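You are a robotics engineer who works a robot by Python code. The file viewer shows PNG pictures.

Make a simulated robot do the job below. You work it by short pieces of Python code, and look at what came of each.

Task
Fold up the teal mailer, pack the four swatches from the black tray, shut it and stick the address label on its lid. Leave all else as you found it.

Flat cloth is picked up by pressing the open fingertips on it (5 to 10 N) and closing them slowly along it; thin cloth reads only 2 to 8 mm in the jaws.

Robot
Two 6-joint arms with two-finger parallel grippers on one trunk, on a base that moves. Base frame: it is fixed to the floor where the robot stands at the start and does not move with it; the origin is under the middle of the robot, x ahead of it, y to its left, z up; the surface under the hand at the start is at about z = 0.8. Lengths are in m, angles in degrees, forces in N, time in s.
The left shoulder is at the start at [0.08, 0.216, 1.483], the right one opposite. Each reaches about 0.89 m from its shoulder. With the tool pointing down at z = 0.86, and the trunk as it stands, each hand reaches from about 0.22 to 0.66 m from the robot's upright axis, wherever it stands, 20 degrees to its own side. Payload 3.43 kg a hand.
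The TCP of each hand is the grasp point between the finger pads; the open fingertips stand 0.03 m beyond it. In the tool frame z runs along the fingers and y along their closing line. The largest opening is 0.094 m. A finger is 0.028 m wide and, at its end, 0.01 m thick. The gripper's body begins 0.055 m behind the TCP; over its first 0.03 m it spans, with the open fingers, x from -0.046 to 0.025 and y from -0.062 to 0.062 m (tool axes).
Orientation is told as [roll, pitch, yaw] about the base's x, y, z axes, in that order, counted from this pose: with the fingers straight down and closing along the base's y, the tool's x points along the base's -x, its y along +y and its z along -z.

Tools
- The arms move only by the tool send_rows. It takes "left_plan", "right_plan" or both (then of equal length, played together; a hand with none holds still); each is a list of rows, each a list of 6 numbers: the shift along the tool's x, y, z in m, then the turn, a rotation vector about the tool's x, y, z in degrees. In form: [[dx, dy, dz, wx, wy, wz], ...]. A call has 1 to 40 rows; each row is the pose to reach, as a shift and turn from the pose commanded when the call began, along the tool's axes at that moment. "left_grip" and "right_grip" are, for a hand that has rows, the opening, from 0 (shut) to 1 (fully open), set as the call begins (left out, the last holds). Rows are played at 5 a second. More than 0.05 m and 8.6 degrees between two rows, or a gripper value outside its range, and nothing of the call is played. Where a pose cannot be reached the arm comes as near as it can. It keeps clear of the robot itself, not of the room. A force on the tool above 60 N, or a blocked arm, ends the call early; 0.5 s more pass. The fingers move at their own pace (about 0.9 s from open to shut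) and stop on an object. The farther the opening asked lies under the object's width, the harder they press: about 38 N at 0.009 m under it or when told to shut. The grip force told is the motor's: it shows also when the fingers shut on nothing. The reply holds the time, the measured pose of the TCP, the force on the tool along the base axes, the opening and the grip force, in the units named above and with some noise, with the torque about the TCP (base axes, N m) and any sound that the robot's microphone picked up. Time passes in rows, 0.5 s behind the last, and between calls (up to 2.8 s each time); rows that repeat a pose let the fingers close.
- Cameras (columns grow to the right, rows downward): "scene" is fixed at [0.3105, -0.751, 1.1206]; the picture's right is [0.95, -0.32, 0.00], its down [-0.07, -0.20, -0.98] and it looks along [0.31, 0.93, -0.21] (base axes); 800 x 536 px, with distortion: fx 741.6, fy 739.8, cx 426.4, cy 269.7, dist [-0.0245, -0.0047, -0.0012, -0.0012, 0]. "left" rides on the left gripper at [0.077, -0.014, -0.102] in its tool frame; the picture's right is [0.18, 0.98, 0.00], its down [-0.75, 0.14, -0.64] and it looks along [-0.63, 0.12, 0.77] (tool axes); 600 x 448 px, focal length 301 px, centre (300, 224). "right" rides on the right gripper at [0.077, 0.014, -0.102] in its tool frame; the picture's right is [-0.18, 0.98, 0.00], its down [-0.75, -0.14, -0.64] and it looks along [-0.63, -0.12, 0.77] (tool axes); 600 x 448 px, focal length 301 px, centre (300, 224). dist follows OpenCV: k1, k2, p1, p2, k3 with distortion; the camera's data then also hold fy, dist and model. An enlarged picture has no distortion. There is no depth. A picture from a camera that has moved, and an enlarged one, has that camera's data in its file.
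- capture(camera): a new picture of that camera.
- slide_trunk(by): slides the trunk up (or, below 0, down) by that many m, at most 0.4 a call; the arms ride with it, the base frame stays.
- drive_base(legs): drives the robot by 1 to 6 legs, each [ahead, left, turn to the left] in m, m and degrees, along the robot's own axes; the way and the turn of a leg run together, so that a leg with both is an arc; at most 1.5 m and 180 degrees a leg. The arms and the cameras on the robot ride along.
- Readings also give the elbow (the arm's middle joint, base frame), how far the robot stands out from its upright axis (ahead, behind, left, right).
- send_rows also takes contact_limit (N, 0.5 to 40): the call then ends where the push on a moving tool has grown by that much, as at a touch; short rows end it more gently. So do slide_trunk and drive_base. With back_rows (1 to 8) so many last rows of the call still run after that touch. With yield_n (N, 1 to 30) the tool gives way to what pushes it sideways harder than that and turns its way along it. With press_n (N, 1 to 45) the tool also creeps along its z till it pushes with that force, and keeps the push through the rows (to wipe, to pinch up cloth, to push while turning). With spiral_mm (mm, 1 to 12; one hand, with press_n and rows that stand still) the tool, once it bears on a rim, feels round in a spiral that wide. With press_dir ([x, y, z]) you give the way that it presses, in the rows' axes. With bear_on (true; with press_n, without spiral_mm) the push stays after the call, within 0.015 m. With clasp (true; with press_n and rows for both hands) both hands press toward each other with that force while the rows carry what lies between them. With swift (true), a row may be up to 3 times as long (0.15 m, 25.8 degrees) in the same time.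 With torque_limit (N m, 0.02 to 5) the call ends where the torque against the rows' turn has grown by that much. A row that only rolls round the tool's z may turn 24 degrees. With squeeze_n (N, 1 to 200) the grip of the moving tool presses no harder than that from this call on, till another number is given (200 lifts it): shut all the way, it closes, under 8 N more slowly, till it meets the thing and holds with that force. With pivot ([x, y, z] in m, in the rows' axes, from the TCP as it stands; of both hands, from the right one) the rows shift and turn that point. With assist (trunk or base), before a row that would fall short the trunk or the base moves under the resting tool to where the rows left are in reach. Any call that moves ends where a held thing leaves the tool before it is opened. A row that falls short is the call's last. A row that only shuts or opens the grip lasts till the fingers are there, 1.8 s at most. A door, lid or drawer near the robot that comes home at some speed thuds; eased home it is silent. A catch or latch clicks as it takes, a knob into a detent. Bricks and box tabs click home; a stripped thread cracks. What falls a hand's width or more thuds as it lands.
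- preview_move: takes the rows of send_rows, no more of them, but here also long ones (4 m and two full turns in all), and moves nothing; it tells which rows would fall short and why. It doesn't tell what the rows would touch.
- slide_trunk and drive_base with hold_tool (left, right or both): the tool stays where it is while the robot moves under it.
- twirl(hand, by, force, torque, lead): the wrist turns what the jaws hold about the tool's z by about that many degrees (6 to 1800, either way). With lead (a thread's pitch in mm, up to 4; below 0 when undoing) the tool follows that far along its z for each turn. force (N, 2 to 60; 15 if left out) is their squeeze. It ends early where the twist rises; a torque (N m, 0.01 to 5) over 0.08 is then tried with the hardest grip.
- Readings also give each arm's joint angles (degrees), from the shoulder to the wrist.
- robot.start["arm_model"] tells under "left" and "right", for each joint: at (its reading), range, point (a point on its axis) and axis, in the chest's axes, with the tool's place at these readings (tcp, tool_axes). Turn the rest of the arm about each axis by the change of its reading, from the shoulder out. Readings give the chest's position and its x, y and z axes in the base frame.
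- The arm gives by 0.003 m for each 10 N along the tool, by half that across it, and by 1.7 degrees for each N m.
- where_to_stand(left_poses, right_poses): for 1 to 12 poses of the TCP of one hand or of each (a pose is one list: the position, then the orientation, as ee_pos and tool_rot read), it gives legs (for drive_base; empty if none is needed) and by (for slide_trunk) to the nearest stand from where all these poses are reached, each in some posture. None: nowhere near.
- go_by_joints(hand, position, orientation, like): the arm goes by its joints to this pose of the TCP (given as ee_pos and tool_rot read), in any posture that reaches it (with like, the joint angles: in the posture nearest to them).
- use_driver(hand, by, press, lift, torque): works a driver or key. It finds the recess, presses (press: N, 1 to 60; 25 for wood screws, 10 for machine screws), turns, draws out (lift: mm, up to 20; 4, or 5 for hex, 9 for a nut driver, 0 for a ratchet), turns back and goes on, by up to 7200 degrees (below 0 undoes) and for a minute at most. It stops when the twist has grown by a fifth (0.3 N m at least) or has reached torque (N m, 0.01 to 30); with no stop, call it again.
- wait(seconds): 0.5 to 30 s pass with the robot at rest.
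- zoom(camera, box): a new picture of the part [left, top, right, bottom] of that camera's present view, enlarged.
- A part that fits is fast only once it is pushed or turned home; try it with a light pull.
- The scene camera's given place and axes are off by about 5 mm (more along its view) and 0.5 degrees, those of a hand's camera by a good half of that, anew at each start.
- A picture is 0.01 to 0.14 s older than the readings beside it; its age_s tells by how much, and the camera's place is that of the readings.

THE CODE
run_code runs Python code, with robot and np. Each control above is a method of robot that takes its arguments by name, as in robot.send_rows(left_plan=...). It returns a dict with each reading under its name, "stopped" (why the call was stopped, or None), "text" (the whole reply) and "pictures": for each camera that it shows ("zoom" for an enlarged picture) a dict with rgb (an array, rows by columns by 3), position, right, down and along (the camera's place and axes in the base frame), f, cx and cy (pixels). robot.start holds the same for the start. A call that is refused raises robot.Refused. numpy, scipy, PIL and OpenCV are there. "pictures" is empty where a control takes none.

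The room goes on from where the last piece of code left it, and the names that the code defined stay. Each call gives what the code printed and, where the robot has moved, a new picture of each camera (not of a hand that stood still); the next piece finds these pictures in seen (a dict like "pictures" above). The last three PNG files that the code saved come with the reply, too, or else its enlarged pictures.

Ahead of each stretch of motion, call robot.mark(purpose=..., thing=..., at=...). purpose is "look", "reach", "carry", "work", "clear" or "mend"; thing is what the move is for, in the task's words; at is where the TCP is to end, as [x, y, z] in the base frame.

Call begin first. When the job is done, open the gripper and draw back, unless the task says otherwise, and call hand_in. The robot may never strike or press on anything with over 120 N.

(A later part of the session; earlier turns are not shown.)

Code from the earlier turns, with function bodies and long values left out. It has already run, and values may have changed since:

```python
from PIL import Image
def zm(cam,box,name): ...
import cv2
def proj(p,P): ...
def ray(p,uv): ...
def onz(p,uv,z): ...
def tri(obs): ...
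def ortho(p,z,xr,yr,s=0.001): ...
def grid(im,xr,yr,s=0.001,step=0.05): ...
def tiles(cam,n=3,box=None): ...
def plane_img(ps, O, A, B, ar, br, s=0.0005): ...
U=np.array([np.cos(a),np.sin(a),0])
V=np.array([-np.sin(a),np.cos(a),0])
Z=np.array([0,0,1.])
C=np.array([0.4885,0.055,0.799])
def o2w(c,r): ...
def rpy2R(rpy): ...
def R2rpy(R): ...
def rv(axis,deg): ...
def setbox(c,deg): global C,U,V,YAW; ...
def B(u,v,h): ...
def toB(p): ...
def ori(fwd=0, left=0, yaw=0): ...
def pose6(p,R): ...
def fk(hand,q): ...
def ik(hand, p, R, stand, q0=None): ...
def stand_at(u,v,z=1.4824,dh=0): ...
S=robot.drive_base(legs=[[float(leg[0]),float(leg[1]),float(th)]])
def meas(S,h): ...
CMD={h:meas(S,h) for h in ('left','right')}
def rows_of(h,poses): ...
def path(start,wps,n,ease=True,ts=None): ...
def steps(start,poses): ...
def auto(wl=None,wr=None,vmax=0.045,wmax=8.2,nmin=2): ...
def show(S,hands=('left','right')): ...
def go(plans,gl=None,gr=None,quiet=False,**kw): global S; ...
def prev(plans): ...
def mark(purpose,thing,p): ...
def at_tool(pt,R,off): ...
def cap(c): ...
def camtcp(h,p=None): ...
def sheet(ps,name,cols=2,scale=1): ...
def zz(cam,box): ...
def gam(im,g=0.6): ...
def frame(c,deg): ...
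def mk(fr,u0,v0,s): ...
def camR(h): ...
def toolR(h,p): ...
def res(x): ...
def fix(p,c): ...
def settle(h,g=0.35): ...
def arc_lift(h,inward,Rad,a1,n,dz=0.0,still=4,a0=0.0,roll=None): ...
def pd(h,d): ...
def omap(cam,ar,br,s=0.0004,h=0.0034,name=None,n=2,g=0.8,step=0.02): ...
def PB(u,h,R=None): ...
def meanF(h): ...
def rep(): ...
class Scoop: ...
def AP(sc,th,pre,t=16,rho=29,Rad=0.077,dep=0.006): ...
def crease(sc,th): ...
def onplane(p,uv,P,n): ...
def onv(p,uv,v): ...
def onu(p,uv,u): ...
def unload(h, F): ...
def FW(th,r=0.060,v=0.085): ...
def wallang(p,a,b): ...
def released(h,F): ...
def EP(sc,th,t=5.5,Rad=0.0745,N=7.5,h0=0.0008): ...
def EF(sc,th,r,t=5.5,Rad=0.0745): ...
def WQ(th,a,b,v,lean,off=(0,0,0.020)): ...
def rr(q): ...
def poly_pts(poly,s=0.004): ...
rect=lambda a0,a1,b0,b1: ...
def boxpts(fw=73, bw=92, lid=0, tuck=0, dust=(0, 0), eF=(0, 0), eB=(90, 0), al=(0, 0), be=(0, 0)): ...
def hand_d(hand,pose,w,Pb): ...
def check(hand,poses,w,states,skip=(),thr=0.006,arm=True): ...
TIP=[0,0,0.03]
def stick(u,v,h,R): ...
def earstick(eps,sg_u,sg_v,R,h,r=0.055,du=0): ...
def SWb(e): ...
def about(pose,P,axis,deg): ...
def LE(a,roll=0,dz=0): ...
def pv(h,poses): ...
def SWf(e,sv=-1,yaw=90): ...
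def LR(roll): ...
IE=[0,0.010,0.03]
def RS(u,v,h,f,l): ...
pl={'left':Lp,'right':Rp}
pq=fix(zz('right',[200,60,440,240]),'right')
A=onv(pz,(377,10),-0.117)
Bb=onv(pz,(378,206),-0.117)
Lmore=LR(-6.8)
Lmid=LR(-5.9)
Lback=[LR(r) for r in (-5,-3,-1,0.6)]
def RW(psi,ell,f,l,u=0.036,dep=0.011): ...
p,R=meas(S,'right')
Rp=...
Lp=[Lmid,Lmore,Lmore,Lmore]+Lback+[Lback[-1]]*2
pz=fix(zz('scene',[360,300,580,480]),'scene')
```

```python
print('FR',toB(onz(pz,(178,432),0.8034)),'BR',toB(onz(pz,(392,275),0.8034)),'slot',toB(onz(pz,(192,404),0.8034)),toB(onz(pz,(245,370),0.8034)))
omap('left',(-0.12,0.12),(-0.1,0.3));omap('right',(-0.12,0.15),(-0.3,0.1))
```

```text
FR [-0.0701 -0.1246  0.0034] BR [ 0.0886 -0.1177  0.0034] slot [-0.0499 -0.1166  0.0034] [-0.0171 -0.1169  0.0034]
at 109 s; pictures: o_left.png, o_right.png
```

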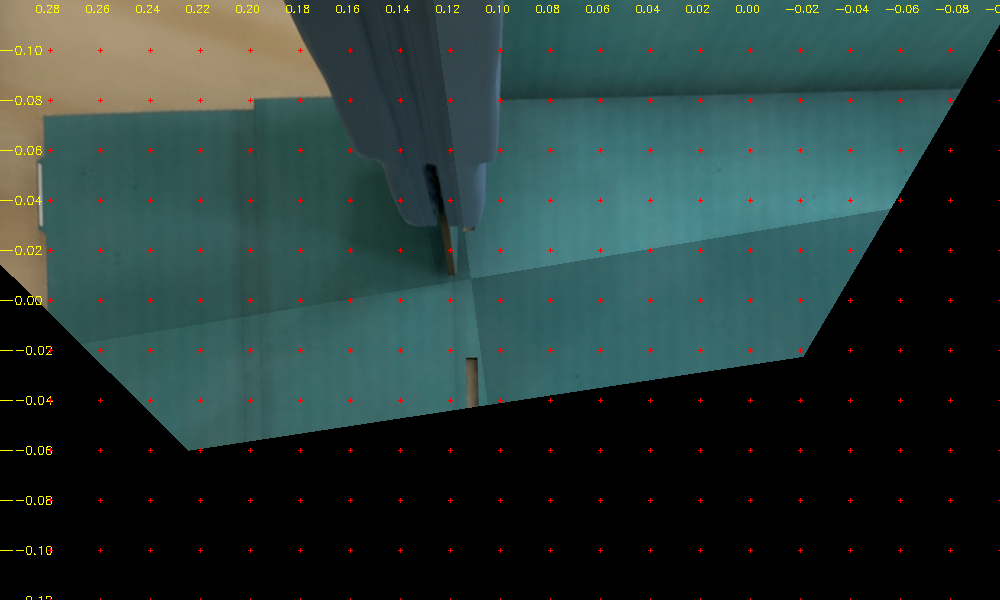

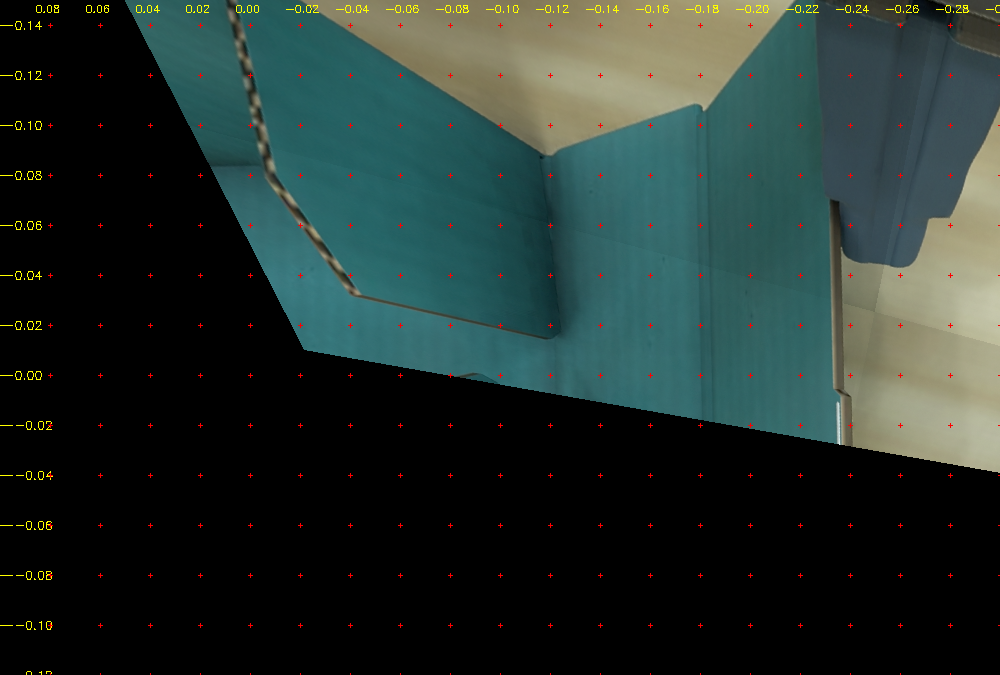

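```python
setbox(B(0.0053,-0.0015,0),YAW+1.4);print(YAW,C)
A=onv(pz,(392,86),-0.117);Bb=onv(pz,(391,274),-0.117);print(A,Bb,np.degrees(np.arctan2(A[2]-Bb[2],(A[0]-Bb[0]))))
pz2=fix(zz('scene',[430,170,560,340]),'scene');sheet([pz2,zz('scene',[220,290,330,380])],'z1.png')
print('outer',onu(pz,(378,417),-0.08),'inner',onu(pz,(585,297),-0.073))
```

```text
40.97218386996815 [0.4743 0.0292 0.8   ]
[ 0.0809 -0.117   0.0796] [ 0.0819 -0.117   0.0031] 90.70824757618118
outer [-0.08   -0.1956  0.0268] inner [-0.073  -0.2595  0.0767]
at 109 s; pictures: z1.png
```

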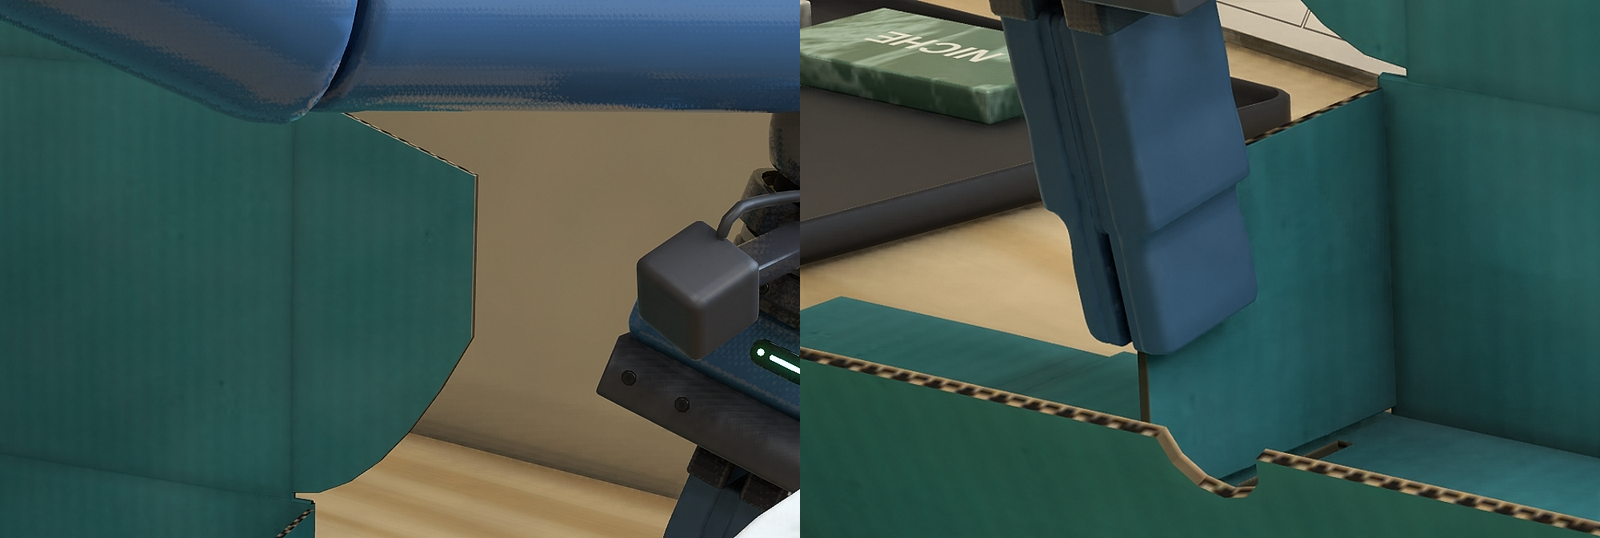

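```python
for c in ('scene','left','right'):
    Image.fromarray(cap(c)['rgb']).save('c_%s.png'%c)
show(S)
print(IE,TIP)
```

```text
left tcp [0.0087 0.1209 0.0709] cmd [0.0085 0.1207 0.0709] dR 1.0 F [0.1 3.6 7.5] T [-0.1  -0.45  0.28] w 0.0021 g 38.6
right tcp [ 0.0266 -0.275   0.0836] cmd [ 0.0256 -0.2746  0.0833] dR 0.5 F [-0.3 -1.1 -1. ] T [-0.01 -0.03 -0.02] w 0.0 g 28.7
t 109.1 stopped: None ["left joints allow a turn about the tool's z of: [210.0, -130.0]", "right joints allow a turn about the tool's z of: [200.0, -130.0]", 'stops so far: 3, the hardest at 87 N']
[0, 0.01, 0.03] [0, 0, 0.03]
at 109 s; pictures: c_scene.png, c_left.png, c_right.png
```

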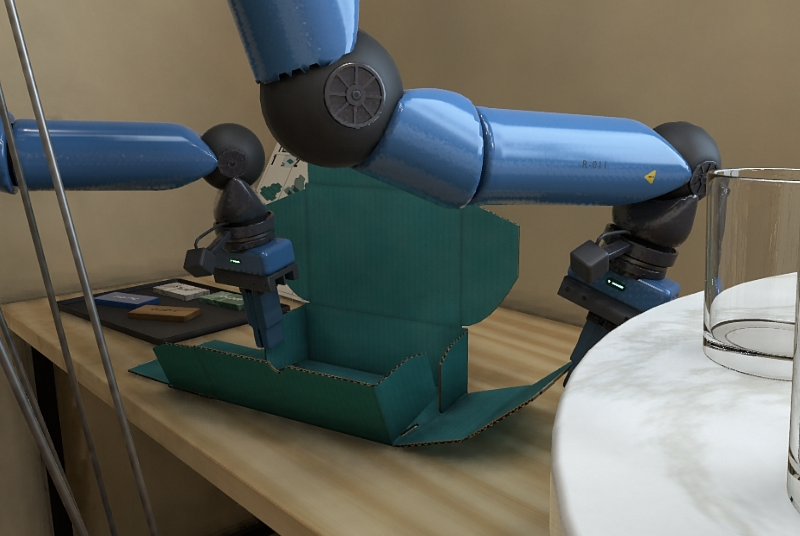

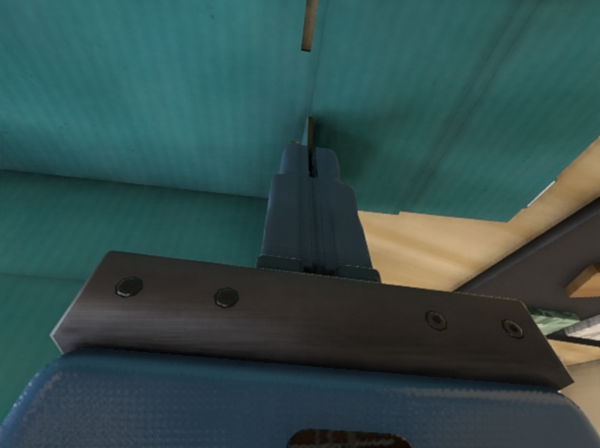

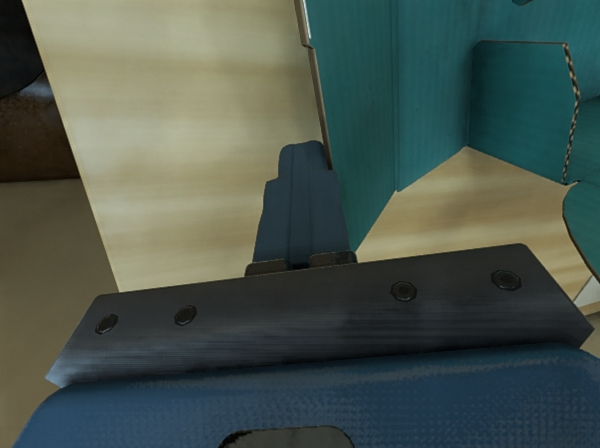

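```python
def RA(psi,r,u,f,l):
    a=np.radians(psi);return RS(u,-0.1202-r*np.cos(a),0.002+r*np.sin(a),f,l)
def RB(be,r,u,f,l):
    a=np.radians(be);return RS(u,-0.1185+r*np.sin(a),0.081+r*np.cos(a),f,l)
print(toB(CMD['right'][0]+CMD['right'][1]@np.array(IE)))
wr=[RA(32,0.144,0.028,-2,20),RA(45,0.143,0.024,-1,20),RA(60,0.143,0.02,0,19),RA(75,0.143,0.016,1,17),RA(88,0.143,0.013,2,15),RA(96,0.143,0.012,2,14)]
wl=[about(CMD['left'],B(0.079,0,0.0025),V,2.5)]
print(toB(wl[0][0]))
pr=path(CMD['right'],wr,14);pl=path(CMD['left'],wl,5)+wl*9
print(steps(CMD['right'],pr))
prev({'left':pl,'right':pr})
check('right',pr,0.0,dict(fw=67,bw=88.2,eF=(0,88),eB=(90,82),al=(0,18),be=(0,20)),skip=('innerR','outerR'),thr=0.012)
```

```text
[ 0.0245 -0.2549  0.0586]
[0.0116 0.1207 0.0739]
(np.float64(0.01710586470475979), np.float64(0.9847448355271992))
every row is in reach
at 109 s; pictures: scene
```

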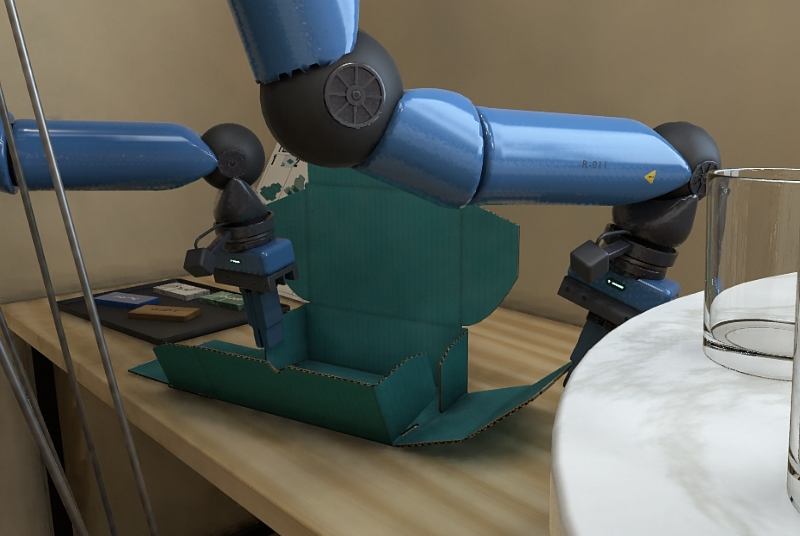

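```python
mark('work','right side wall of the mailer',pr[-1][0])
go({'left':pl,'right':pr})
```

```text
left tcp [0.0115 0.1208 0.0748] cmd [0.0116 0.1207 0.0739] dR 0.8 F [0.2 1.6 7.1] T [-0.07 -0.37  0.06] w 0.0022 g 37.5
right tcp [ 0.01   -0.1222  0.17  ] cmd [ 0.011  -0.1222  0.1709] dR 0.4 F [ 0.  -0.6  0.2] T [-0.03 -0.02 -0.04] w 0.0 g 28.7
t 112.3 stopped: None ["left joints allow a turn about the tool's z of: [200.0, -130.0]", "right joints allow a turn about the tool's z of: [180.0, -160.0]", 'stops so far: 3, the hardest at 87 N']
at 112 s; pictures: scene, right, left
```

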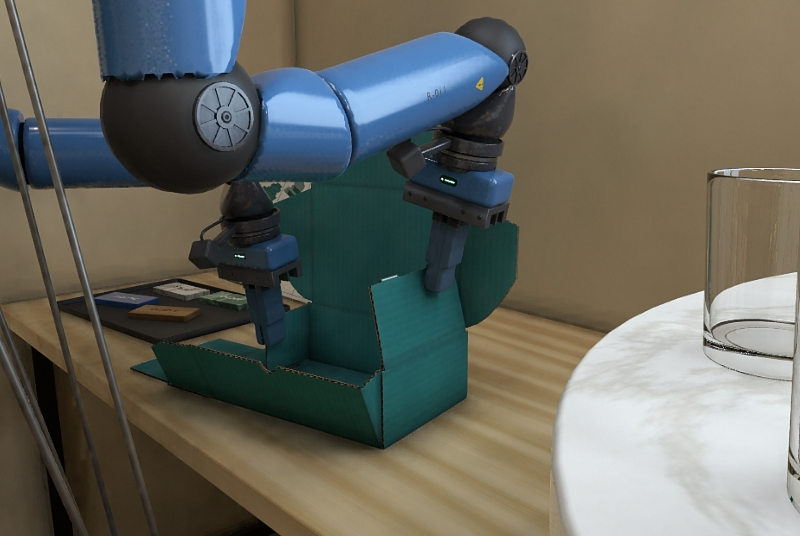

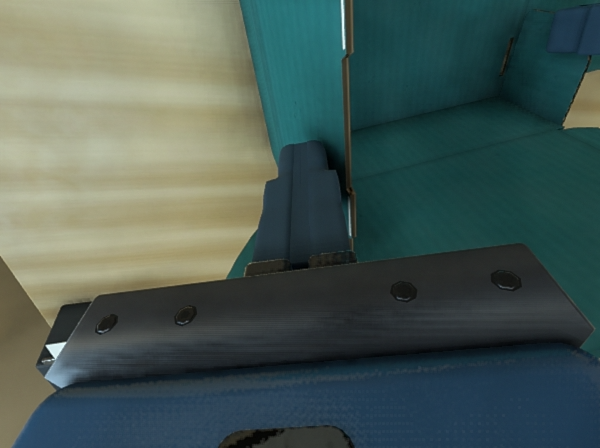

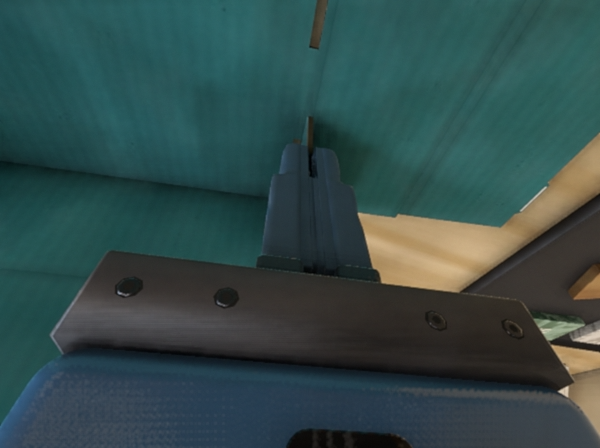

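```python
z=zz('scene',[290,230,530,460]);Image.fromarray(gam(z['rgb'],0.7)).save('z1.png')
z2=zz('right',[200,0,600,300]);Image.fromarray(gam(z2['rgb'],0.7)).save('z2.png')
print(z['rgb'].shape,z2['rgb'].shape)
```

```text
(538, 800, 3) (448, 600, 3)
at 112 s; pictures: z1.png, z2.png
```

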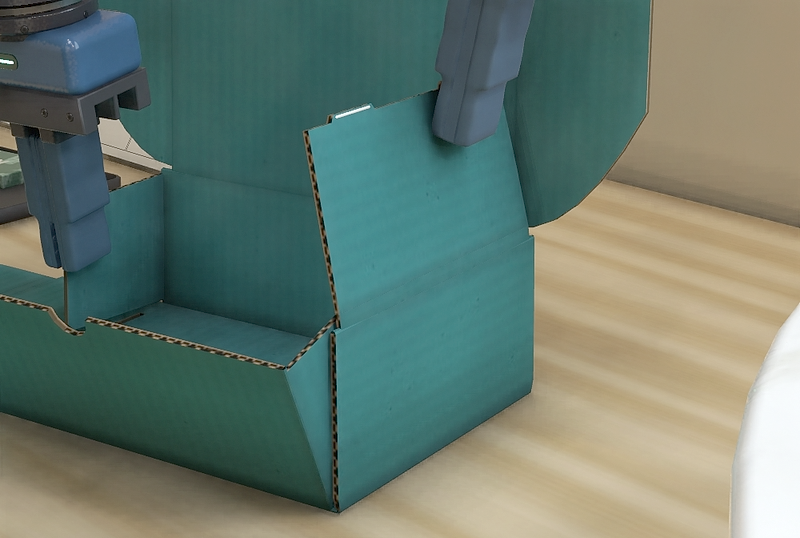

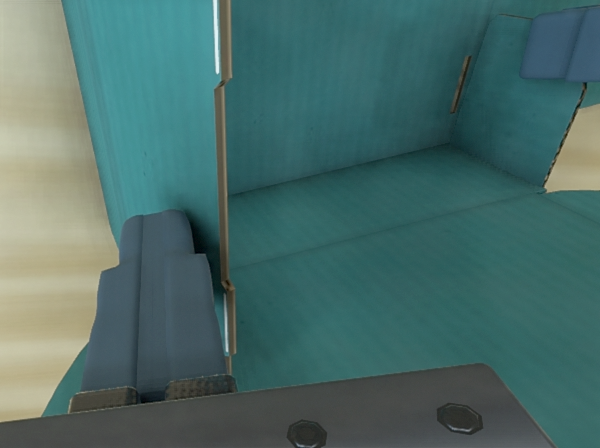

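```python
wr=[RB(25,0.063,0.012,2,13),RB(42,0.062,0.012,2,12),RB(58,0.061,0.012,2,11),RB(72,0.060,0.012,2,10)]
pr=path(CMD['right'],wr,9)
print(steps(CMD['right'],pr),pv('right',pr))
check('right',pr,0.0,dict(fw=67,bw=88.2,eF=(0,88),eB=(90,82),al=(0,90),be=(0,72)),skip=('innerR','outerR'),thr=0.012)
mark('work','right side wall of the mailer',pr[-1][0])
go({'right':pr});show(S,['left'])
z=zz('scene',[290,230,530,460]);Image.fromarray(gam(z['rgb'],0.7)).save('z1.png')
```

```text
(np.float64(0.009237826795165603), np.float64(0.5230579601175187)) ok
right tcp [ 0.0124 -0.0768  0.1298] cmd [ 0.011  -0.0765  0.1273] dR 0.2 F [ 0.1 -0.5  7.8] T [ 0.12  0.03 -0.01] w 0.0 g 28.4
t 114.4 stopped: None ["right joints allow a turn about the tool's z of: [170.0, -170.0]", 'stops so far: 3, the hardest at 87 N']
left tcp [0.0115 0.1208 0.0747] cmd [0.0116 0.1207 0.0739] dR 0.8 F [0.8 0.2 7.2] T [-0.03 -0.35  0.04] w 0.0022 g 37.9
t 114.4 stopped: None ["right joints allow a turn about the tool's z of: [170.0, -170.0]", 'stops so far: 3, the hardest at 87 N']
at 114 s; pictures: scene, right, z1.png
```

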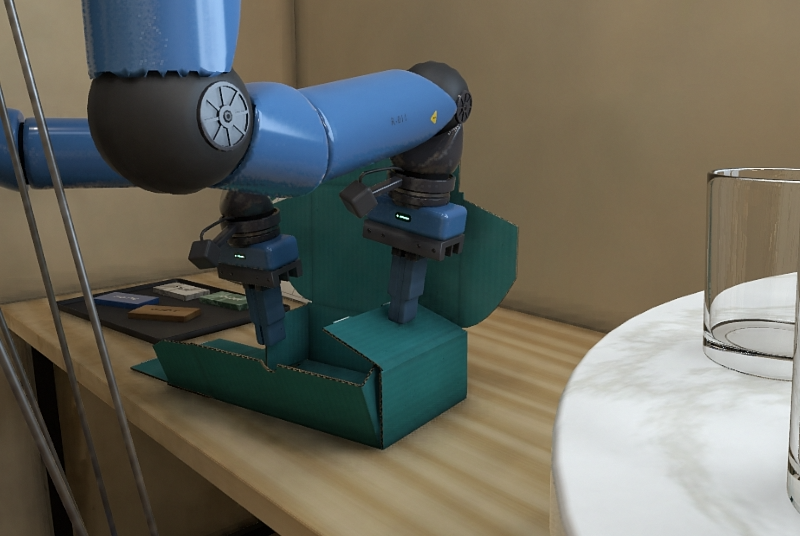

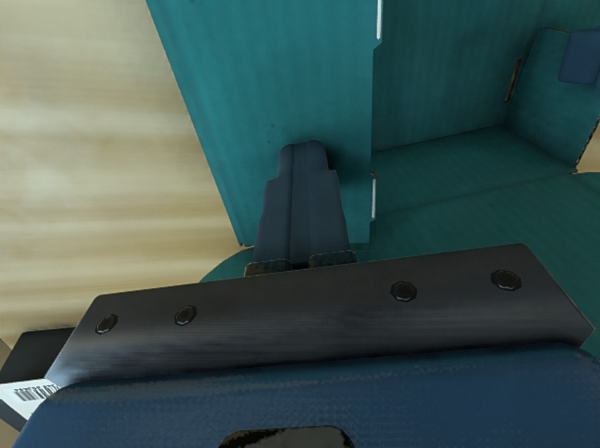

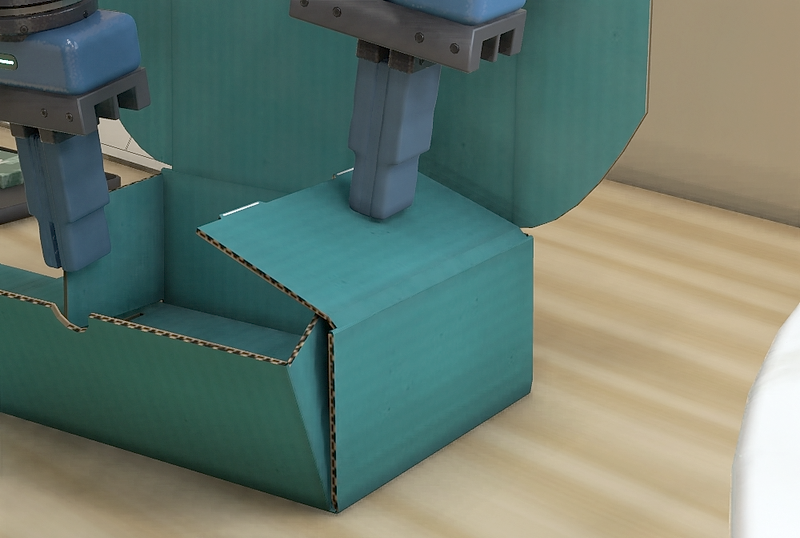

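```python
zf=fix(z,'scene')
def fw_ear(zf,pc,pe,sv=-1):
    c=onv(zf,pc,sv*0.1175);a=np.degrees(np.arctan2(c[2]-0.0025,-0.079-c[0]));print('corner',c,'fw',a,'len',np.hypot(c[2]-0.0025,c[0]+0.079))
    d=-np.cos(np.radians(a))*U+np.sin(np.radians(a))*Z;n=np.sin(np.radians(a))*U+np.cos(np.radians(a))*Z
    q=onplane(zf,pe,B(*c),d)-B(*c);print('ear',np.degrees(np.arctan2(q@n,sv*q@V)),np.linalg.norm(q))
fw_ear(zf,(289,364),(319,319))
print('outer top front',onu(zf,(331,332),-0.08),'bottom',onu(zf,(334,511),-0.08),'inner edge',onu(zf,(198,232),-0.075))
LAB1=fix(zz('right',[0,320,150,432]),'right');Image.fromarray(LAB1['rgb']).save('z2.png')
z3=zz('scene',[340,330,420,400]);Image.fromarray(gam(z3['rgb'],0.6)).save('z3.png')
```

```text
corner [-0.1261 -0.1175  0.0795] fw 58.55341612926127 len 0.09027467732478262
ear 88.57473246689484 0.0234852410564712
outer top front [-0.08  -0.106  0.076] bottom [-0.08   -0.1063 -0.0036] inner edge [-0.075  -0.0342  0.1068]
at 114 s; pictures: z2.png, z3.png
```

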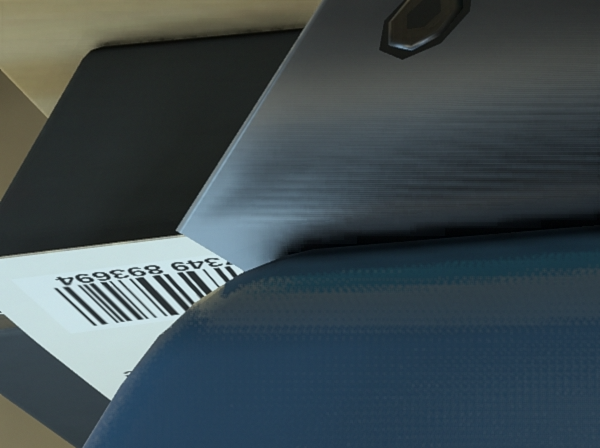

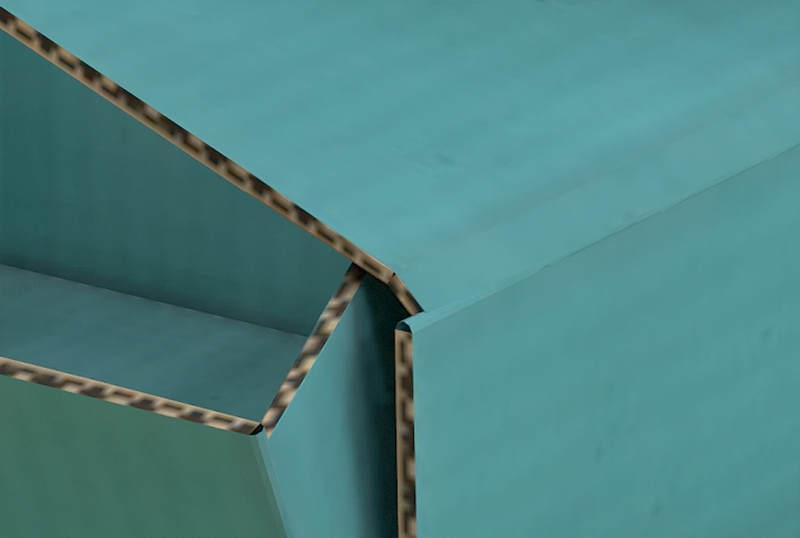

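```python
for nm,px,h in (('bot front',(337,512),0.001),('bot back',(532,394),0.002),('top front',(334,331),0.079),('top back',(533,236),0.079)):
    print(nm,toB(onz(zf,px,0.8+h)))
def overlay(p,segs,name,g=0.7):
    im=np.ascontiguousarray(gam(p['rgb'],g))
    for a,b in segs:
        q=proj(p,np.linspace(B(*a),B(*b),8))
        if np.abs(q).max()<5000: cv2.polylines(im,[np.round(q*16).astype(np.int32)],False,(255,0,0),1,cv2.LINE_AA,4)
    if name: Image.fromarray(im).save(name)
    return im
def rect(u0,u1,v0,v1,h): return [((u0,v0,h),(u1,v0,h)),((u1,v0,h),(u1,v1,h)),((u1,v1,h),(u0,v1,h)),((u0,v1,h),(u0,v0,h))]
SEG=rect(-0.079,0.079,-0.1219,0.1202,0.002)+[((u,-0.1219,0),(u,-0.1219,0.079)) for u in (-0.08,0.08)]+[((-0.08,-0.1219,0.079),(0.08,-0.1219,0.079))]
for s in (1,-1): SEG+=[((s*0.0256,0.1137,0.0034),(s*0.058,0.1137,0.0034))]
overlay(zf,SEG,'z1.png');overlay(fix(cap('right'),'right'),SEG,'z2.png');_=overlay(fix(cap('left'),'left'),SEG,'z3.png')
```

```text
bot front [-0.088  -0.1132  0.001 ]
bot back [ 0.0656 -0.125   0.002 ]
top front [-0.0853 -0.1111  0.079 ]
top back [ 0.0746 -0.1199  0.079 ]
at 114 s; pictures: z1.png, z2.png, z3.png
```

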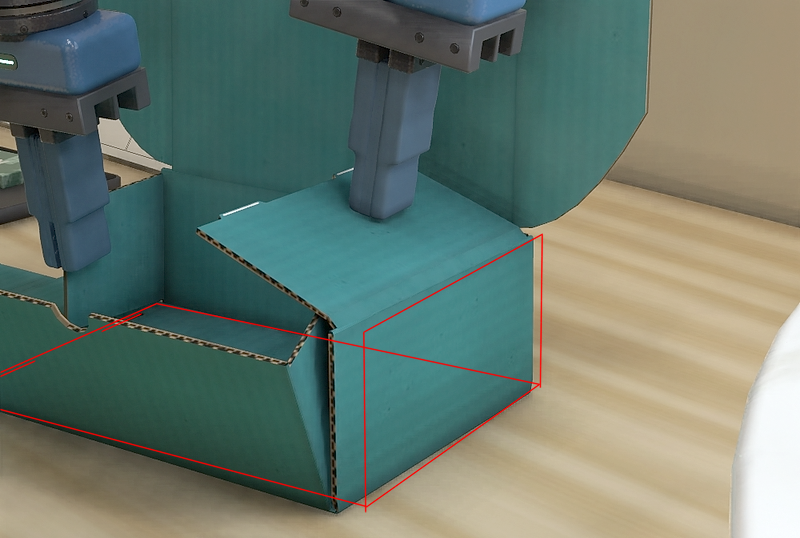

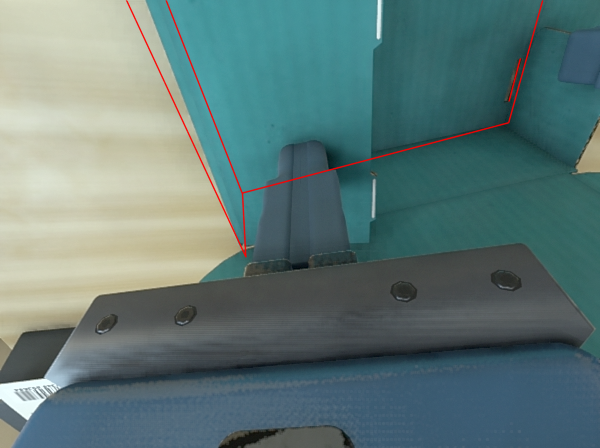

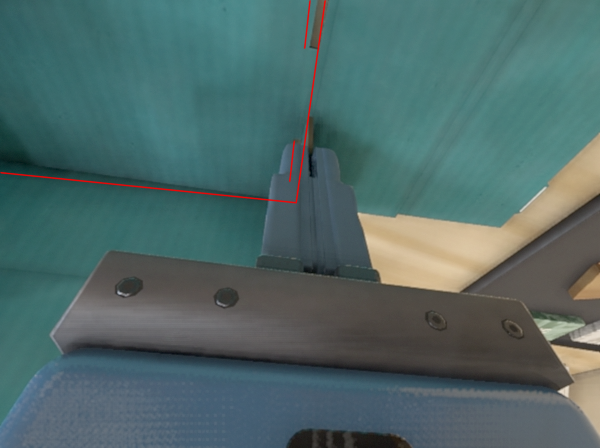

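```python
from scipy.optimize import least_squares
pL=fix(cap('left'),'left');pR=fix(cap('right'),'right')
zl=fix(zz('left',[250,0,400,112]),'left');zr=fix(zz('right',[440,20,600,140]),'right');zr2=fix(zz('right',[120,0,400,270]),'right')
sheet([gam(zl['rgb'],0.7),gam(zr['rgb'],0.7)],'z1.png');Image.fromarray(gam(zr2['rgb'],0.7)).save('z2.png')
def fitbox(obs,apply=False):
    def W(x,q):
        a=np.radians(YAW+x[2]);return C+x[0]*U+x[1]*V+q[0]*np.array([np.cos(a),np.sin(a),0])+q[1]*np.array([-np.sin(a),np.cos(a),0])+q[2]*Z
    def res(x):
        r=[]
        for p,px,q in obs:
            o,d=ray(p,px);d=d/np.linalg.norm(d);r+=list(np.cross(W(x,q)-o,d)*1000)
        return r
    s=least_squares(res,[0,0,0.],x_scale=[0.001,0.001,0.5]);print('du,dv,dyaw',s.x.round(4),'res mm',np.linalg.norm(np.array(s.fun).reshape(-1,3),axis=1).round(1))
    if apply: setbox(C+s.x[0]*U+s.x[1]*V,YAW+s.x[2]);print(C,YAW)
    return s.x
```

```text
at 114 s; pictures: z1.png, z2.png
```

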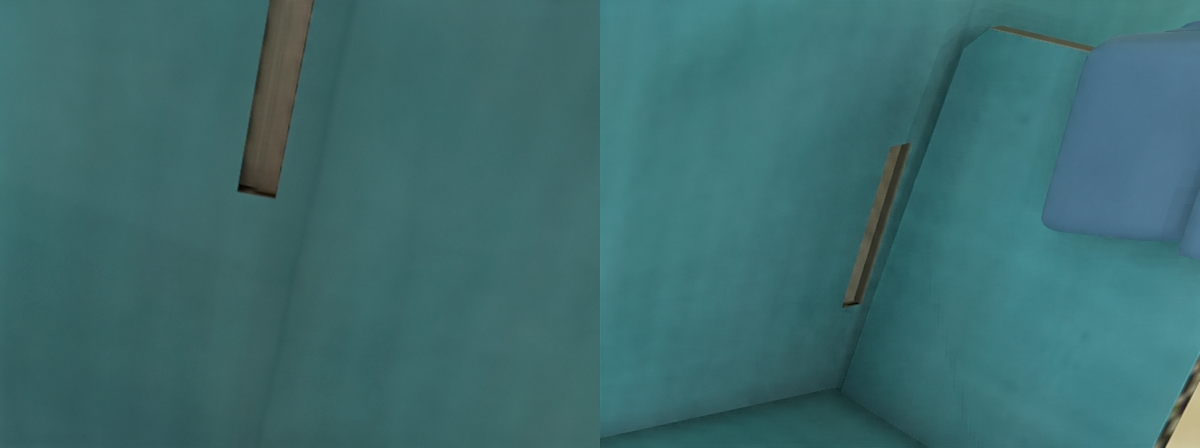

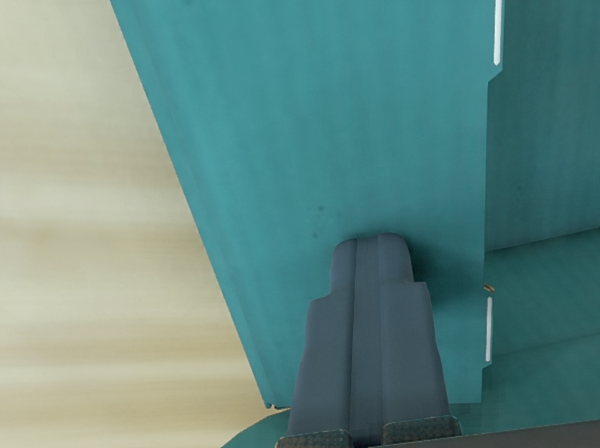

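```python
obs=[(zf,(337,512),(-0.08,-0.1210,0.0005)),(zf,(532,394),(0.08,-0.1219,0.002)),(zf,(163,301),(0.0773,0.115,0.0034)),
(zl,(257,194),(-0.0256,0.1137,0.0034)),(zr,(300,145),(0.0256,0.1137,0.0034)),(zr,(251,307),(0.058,0.1137,0.0034)),(zr,(240,388),(0.0773,0.115,0.0034))]
x=fitbox(obs)
print('top back corner by right cam',toB(onz(zr2,(266,407),0.881)),'crease front',toB(onz(zr2,(110,0),0.882)),toB(onz(zr2,(190,210),0.882)))
print('tri top back',[toB(tri([(zr2,(266,407)),(zf,(533,236))])[0])],tri([(zr2,(266,407)),(zf,(533,236))])[1])
```

```text
du,dv,dyaw [-0.0046  0.0027 -2.7248] res mm [1.6 1.7 1.2 1.5 1.  1.1 0.8]
top back corner by right cam [ 0.0671 -0.1218  0.081 ] crease front [-0.062  -0.1146  0.082 ] [-0.0137 -0.1173  0.082 ]
tri top back [array([ 0.0683, -0.1225,  0.0805])] [np.float64(0.0007413909601153243), np.float64(0.0007413909601153767)]
at 114 s; pictures: none, as the robot has not moved
```

```python
fitbox(obs,True)
fw_ear(zf,(289,364),(319,319))
print('inner edge',onu(zf,(198,232),-0.075),'outer top',onu(zf,(331,332),-0.08))
show(S)
print(toB(CMD['right'][0]+CMD['right'][1]@np.array(IE)))
print('printer?',onz(LAB1,(92,50),0.8))
```

```text
du,dv,dyaw [-0.0046  0.0027 -2.7248] res mm [1.6 1.7 1.2 1.5 1.  1.1 0.8]
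[0.469  0.0282 0.8   ] 38.24735754382956
corner [-0.105  -0.1175  0.0744] fw 70.11229201185076 len 0.07641483286100716
ear 100.33033607926869 0.028972447319719725
inner edge [-0.075  -0.046   0.1094] outer top [-0.08   -0.1197  0.0805]
left tcp [0.0105 0.1187 0.0747] cmd [0.0106 0.1186 0.0739] dR 0.8 F [0.8 0.2 7.2] T [-0.01 -0.35  0.04] w 0.0022 g 37.9
right tcp [ 0.0208 -0.0786  0.1298] cmd [ 0.0193 -0.0784  0.1273] dR 0.2 F [ 0.1 -0.5  7.8] T [ 0.12  0.04 -0.01] w 0.0 g 28.4
t 114.4 stopped: None ["right joints allow a turn about the tool's z of: [170.0, -170.0]", 'stops so far: 3, the hardest at 87 N']
[ 0.0197 -0.0633  0.0995]
printer? [ 0.8758 -0.1555  0.8   ]
at 114 s; pictures: none, as the robot has not moved
```

```python
def AS(v,h,w,l,u=0.010,f=2,pad=False):
    return at_tool(B(u,v,h),ori(f,l,0),[0,w/2+(0 if pad else 0.01),0.03])
pr=[AS(-0.0635,0.0995,0.02,8,0.017),AS(-0.0635,0.0990,0.04,6,0.014),AS(-0.0635,0.098,0.06,4,0.012),AS(-0.063,0.096,0.06,3,0.010)]
pr+=path(pr[-1],[AS(-0.071,0.081,0.06,2,0.008,pad=True),AS(-0.071,0.062,0.06,0,0.006,pad=True),AS(-0.074,0.044,0.06,0,0.005,f=1,pad=True)],8)
print([toB(p[0]).round(3) for p in pr]);print(steps(CMD['right'],pr),pv('right',pr))
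ws=[0.02,0.04]+[0.06]*10
check('right',pr,ws,dict(fw=80,bw=88.2,eF=(0,95),eB=(90,90),al=(0,90),be=(0,72)),skip=('innerR',),thr=0.010)
```

```text
[array([ 0.016, -0.087,  0.126]), array([ 0.013, -0.096,  0.126]), array([ 0.011, -0.105,  0.125]), array([ 0.009, -0.105,  0.124]), array([ 0.008, -0.104,  0.12 ]), array([ 0.008, -0.103,  0.114]), array([ 0.007, -0.102,  0.107]), array([ 0.005, -0.101,  0.099]), array([ 0.005, -0.101,  0.091]), array([ 0.005, -0.102,  0.084]), array([ 0.004, -0.103,  0.078]), array([ 0.004, -0.104,  0.074])]
(np.float64(0.00973901063900878), np.float64(3.379929669152875)) ok
at 114 s; pictures: scene
```

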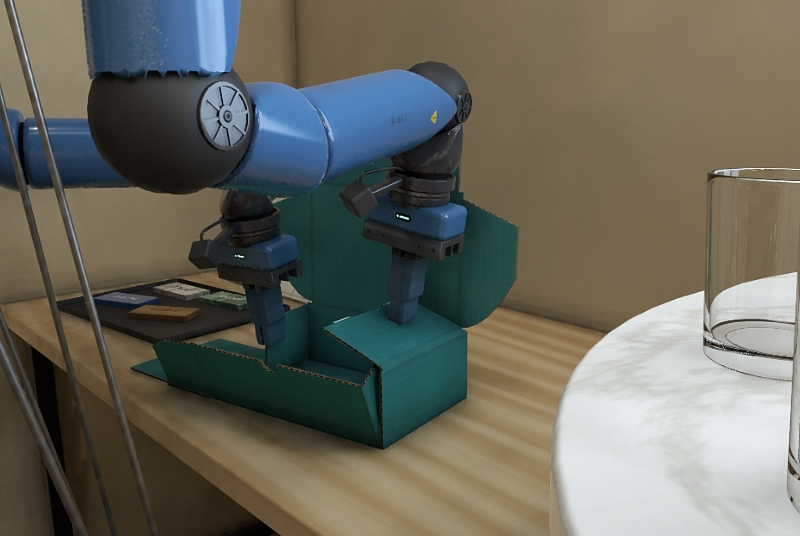

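```python
mark('work','right side wall of the mailer',pr[-1][0])
go({'right':pr},gr=0.06,contact_limit=16);show(S,['left'])
z=zz('scene',[290,230,530,460]);Image.fromarray(gam(z['rgb'],0.7)).save('z1.png')
```

```text
right tcp [ 0.0117 -0.1016  0.1248] cmd [ 0.0117 -0.1016  0.1248] dR 0.0 F [1.8 0.6 4.5] T [ 0.17  0.02 -0.03] w 0.0603 g 0.3
t 116.9 stopped: stopped in row 7 (right hand): the force on the tool changed by as much as was asked; the commanded pose now lies on the row's line, as far along as the tool got ["right joints allow a turn about the tool's z of: [170.0, -170.0]", 'stops so far: 3, the hardest at 87 N', "stopped in row 7 (right hand): the force on the tool changed by as much as was asked; the commanded pose now lies on the row's line, as far along as the tool got"]
left tcp [0.011  0.1184 0.075 ] cmd [0.0106 0.1186 0.0739] dR 0.7 F [ 0.1 -1.1  0. ] T [-0.05  0.12 -0.11] w 0.0022 g 37.9
t 116.9 stopped: stopped in row 7 (right hand): the force on the tool changed by as much as was asked; the commanded pose now lies on the row's line, as far along as the tool got ["right joints allow a turn about the tool's z of: [170.0, -170.0]", 'stops so far: 3, the hardest at 87 N', "stopped in row 7 (right hand): the force on the tool changed by as much as was asked; the commanded pose now lies on the row's line, as far along as the tool got"]
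at 117 s; pictures: scene, right, z1.png
```

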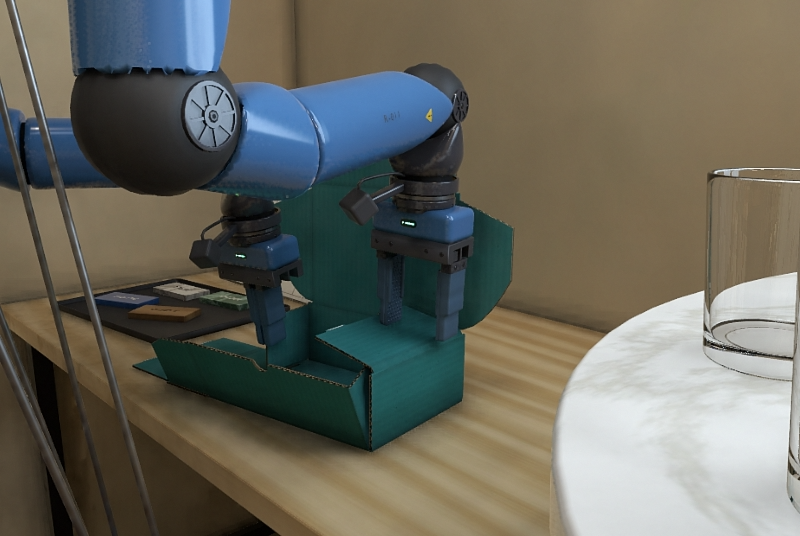

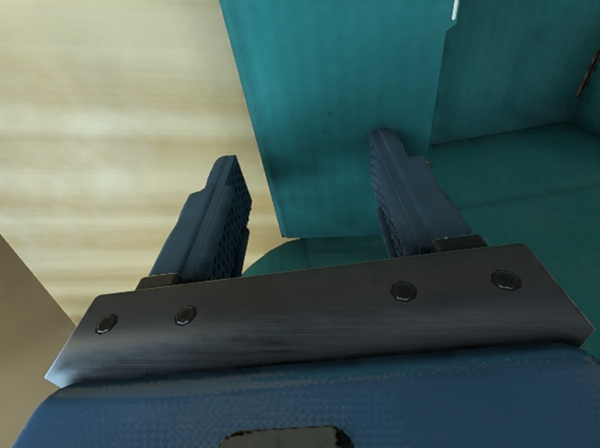

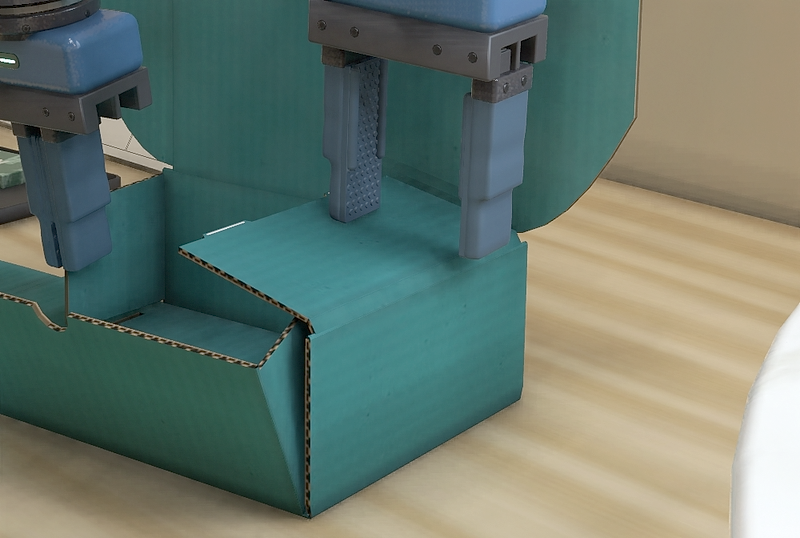

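```python
CMD['left']=meas(S,'left')
zf=fix(z,'scene')
zl=fix(zz('left',[250,0,400,112]),'left');zr=fix(zz('right',[440,20,600,140]),'right');zr2=fix(zz('right',[160,0,480,270]),'right')
sheet([gam(zl['rgb'],0.7),gam(zr['rgb'],0.7)],'z1.png');Image.fromarray(gam(zr2['rgb'],0.7)).save('z2.png')
zs=fix(zz('scene',[120,300,400,470]),'scene');Image.fromarray(gam(zs['rgb'],0.7)).save('z3.png')
```

```text
at 117 s; pictures: z1.png, z2.png, z3.png
```

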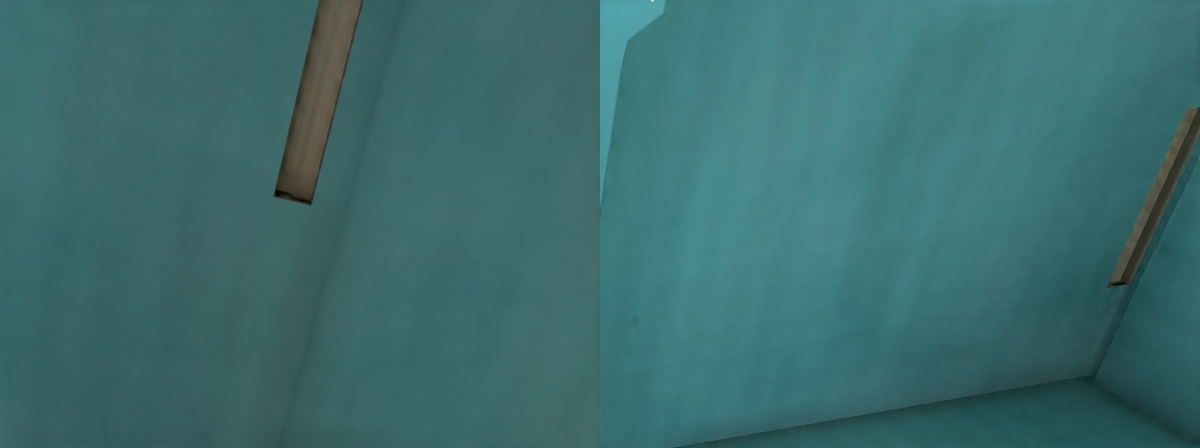

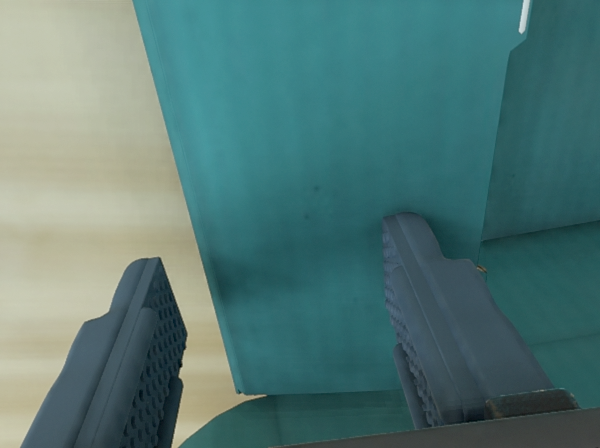

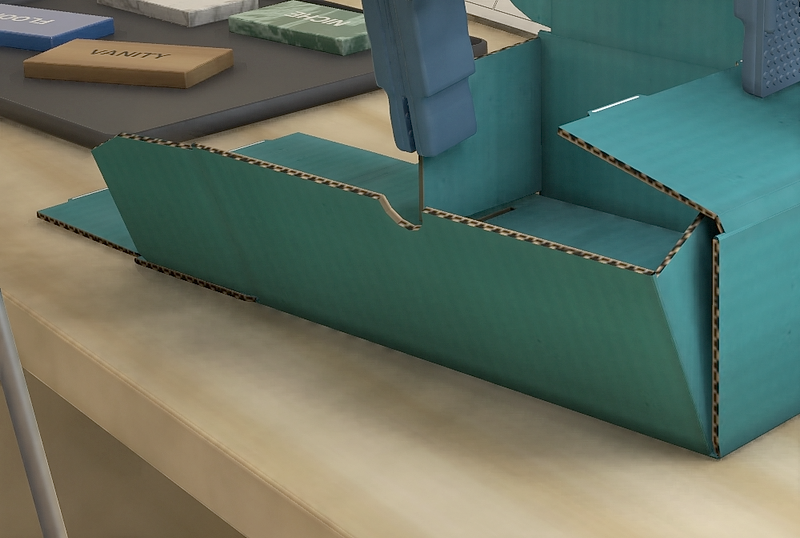

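```python
obs=[(zf,(311,517),(-0.08,-0.1210,0.0005)),(zf,(522,398),(0.08,-0.1219,0.002)),(zf,(163,301),(0.0773,0.115,0.0034)),
(zl,(293,200),(-0.0256,0.1137,0.0034)),(zr,(594,108),(0.0256,0.1137,0.0034)),(zr,(517,287),(0.058,0.1137,0.0034)),(zr,(493,377),(0.0773,0.115,0.0034)),
(zs,(37,215),(-0.075,0.281,0.002))]
fitbox(obs[:-1]);fitbox(obs,True)
fw_ear(zf,(258,368),(294,321))
print('top back corner',toB(tri([(zr2,(238,393)),(zf,(527,243))])[0]))
print('inner edge',onu(zf,(180,249),-0.075),'outer top',onu(zf,(308,338),-0.08))
print('notch',onv(zs,(381,195),0.014),onv(zs,(424,211),-0.014))
show(S)
print(S['left_joint angles'])
```

```text
du,dv,dyaw [-0.0039  0.0042 -1.9052] res mm [0.8 1.5 1.3 0.2 0.8 0.2 1.7]
du,dv,dyaw [-0.004   0.0041 -2.3121] res mm [1.3 1.2 0.8 0.7 1.5 1.1 2.4 3.4]
[0.4633 0.029  0.8   ] 35.935233913376486
corner [-0.1052 -0.1175  0.0738] fw 69.79618143367185 len 0.07595711014249723
ear 99.27122339515944 0.030217810462239265
top back corner [ 0.08   -0.1239  0.0792]
inner edge [-0.075  -0.0479  0.1024] outer top [-0.08   -0.1222  0.0796]
notch [-0.1031  0.014   0.0741] [-0.1084 -0.014   0.0753]
left tcp [0.0103 0.1148 0.075 ] cmd [0.0103 0.1148 0.075 ] dR 0.0 F [ 0.2 -1.1  0. ] T [-0.05  0.11 -0.11] w 0.0022 g 37.9
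right tcp [ 0.0199 -0.1051  0.1248] cmd [ 0.0199 -0.1051  0.1248] dR 0.0 F [1.7 0.7 4.5] T [ 0.17  0.03 -0.03] w 0.0603 g 0.3
t 116.9 stopped: stopped in row 7 (right hand): the force on the tool changed by as much as was asked; the commanded pose now lies on the row's line, as far along as the tool got ["right joints allow a turn about the tool's z of: [170.0, -170.0]", 'stops so far: 3, the hardest at 87 N', "stopped in row 7 (right hand): the force on the tool changed by as much as was asked; the commanded pose now lies on the row's line, as far along as the tool got"]
[-33.2, -8.5, 0.0, 97.7, -5.2, -82.0, 36.8]
at 117 s; pictures: none, as the robot has not moved
```

```python
def FW(a,r,v=0.06,yaw=-90,dh=0):
    ar=np.radians(a);return (B(-0.079-r*np.cos(ar),v,0.0025+r*np.sin(ar)+dh),ori(90-a,0,yaw))
p0,R0l=CMD['left'];print((R0l[:,2]@U,R0l[:,2]@V,R0l[:,2]@Z),(R0l[:,0]@U,R0l[:,0]@V))
for vv in (0.06,0.08):
    w1=(p0+Z*0.05-U*0.006,R0l)
    wl=[w1,(B(-0.06,0.10,0.14),ori(8,0,-45)),FW(70,0.135,vv),FW(70,0.10,vv),FW(70,0.056,vv)]
    pl=[CMD['left']]+auto(wl=wl)['left']
    pt=[FW(a,0.056,vv,dh=-0.002) for a in (74,78,82,86,89.5)]
    print(vv,len(pl),pv('left',pl+pt))
    check('left',pl,0.03,dict(fw=70,bw=86,eF=(0,100),eB=(88,90),al=(0,90),be=(0,74)),skip=(),thr=0.007)
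```

```text
(np.float64(0.15302016211536631), np.float64(-0.001181337976367274), np.float64(-0.9882223608210718)) (np.float64(-0.988115824807413), np.float64(-0.014914779972887066))
0.06 19 left hand would fall short: row 14, 15, 16, 17, 18, 19 (row 14: the arm would meet the robot's body; short by 0.012 m and 7.0 degrees; another posture
0.08 19 left hand would fall short: row 14, 15, 16, 17, 18, 19 (row 14: the arm would meet the robot's body; short by 0.006 m and 5.0 degrees; another posture
at 117 s; pictures: scene
```

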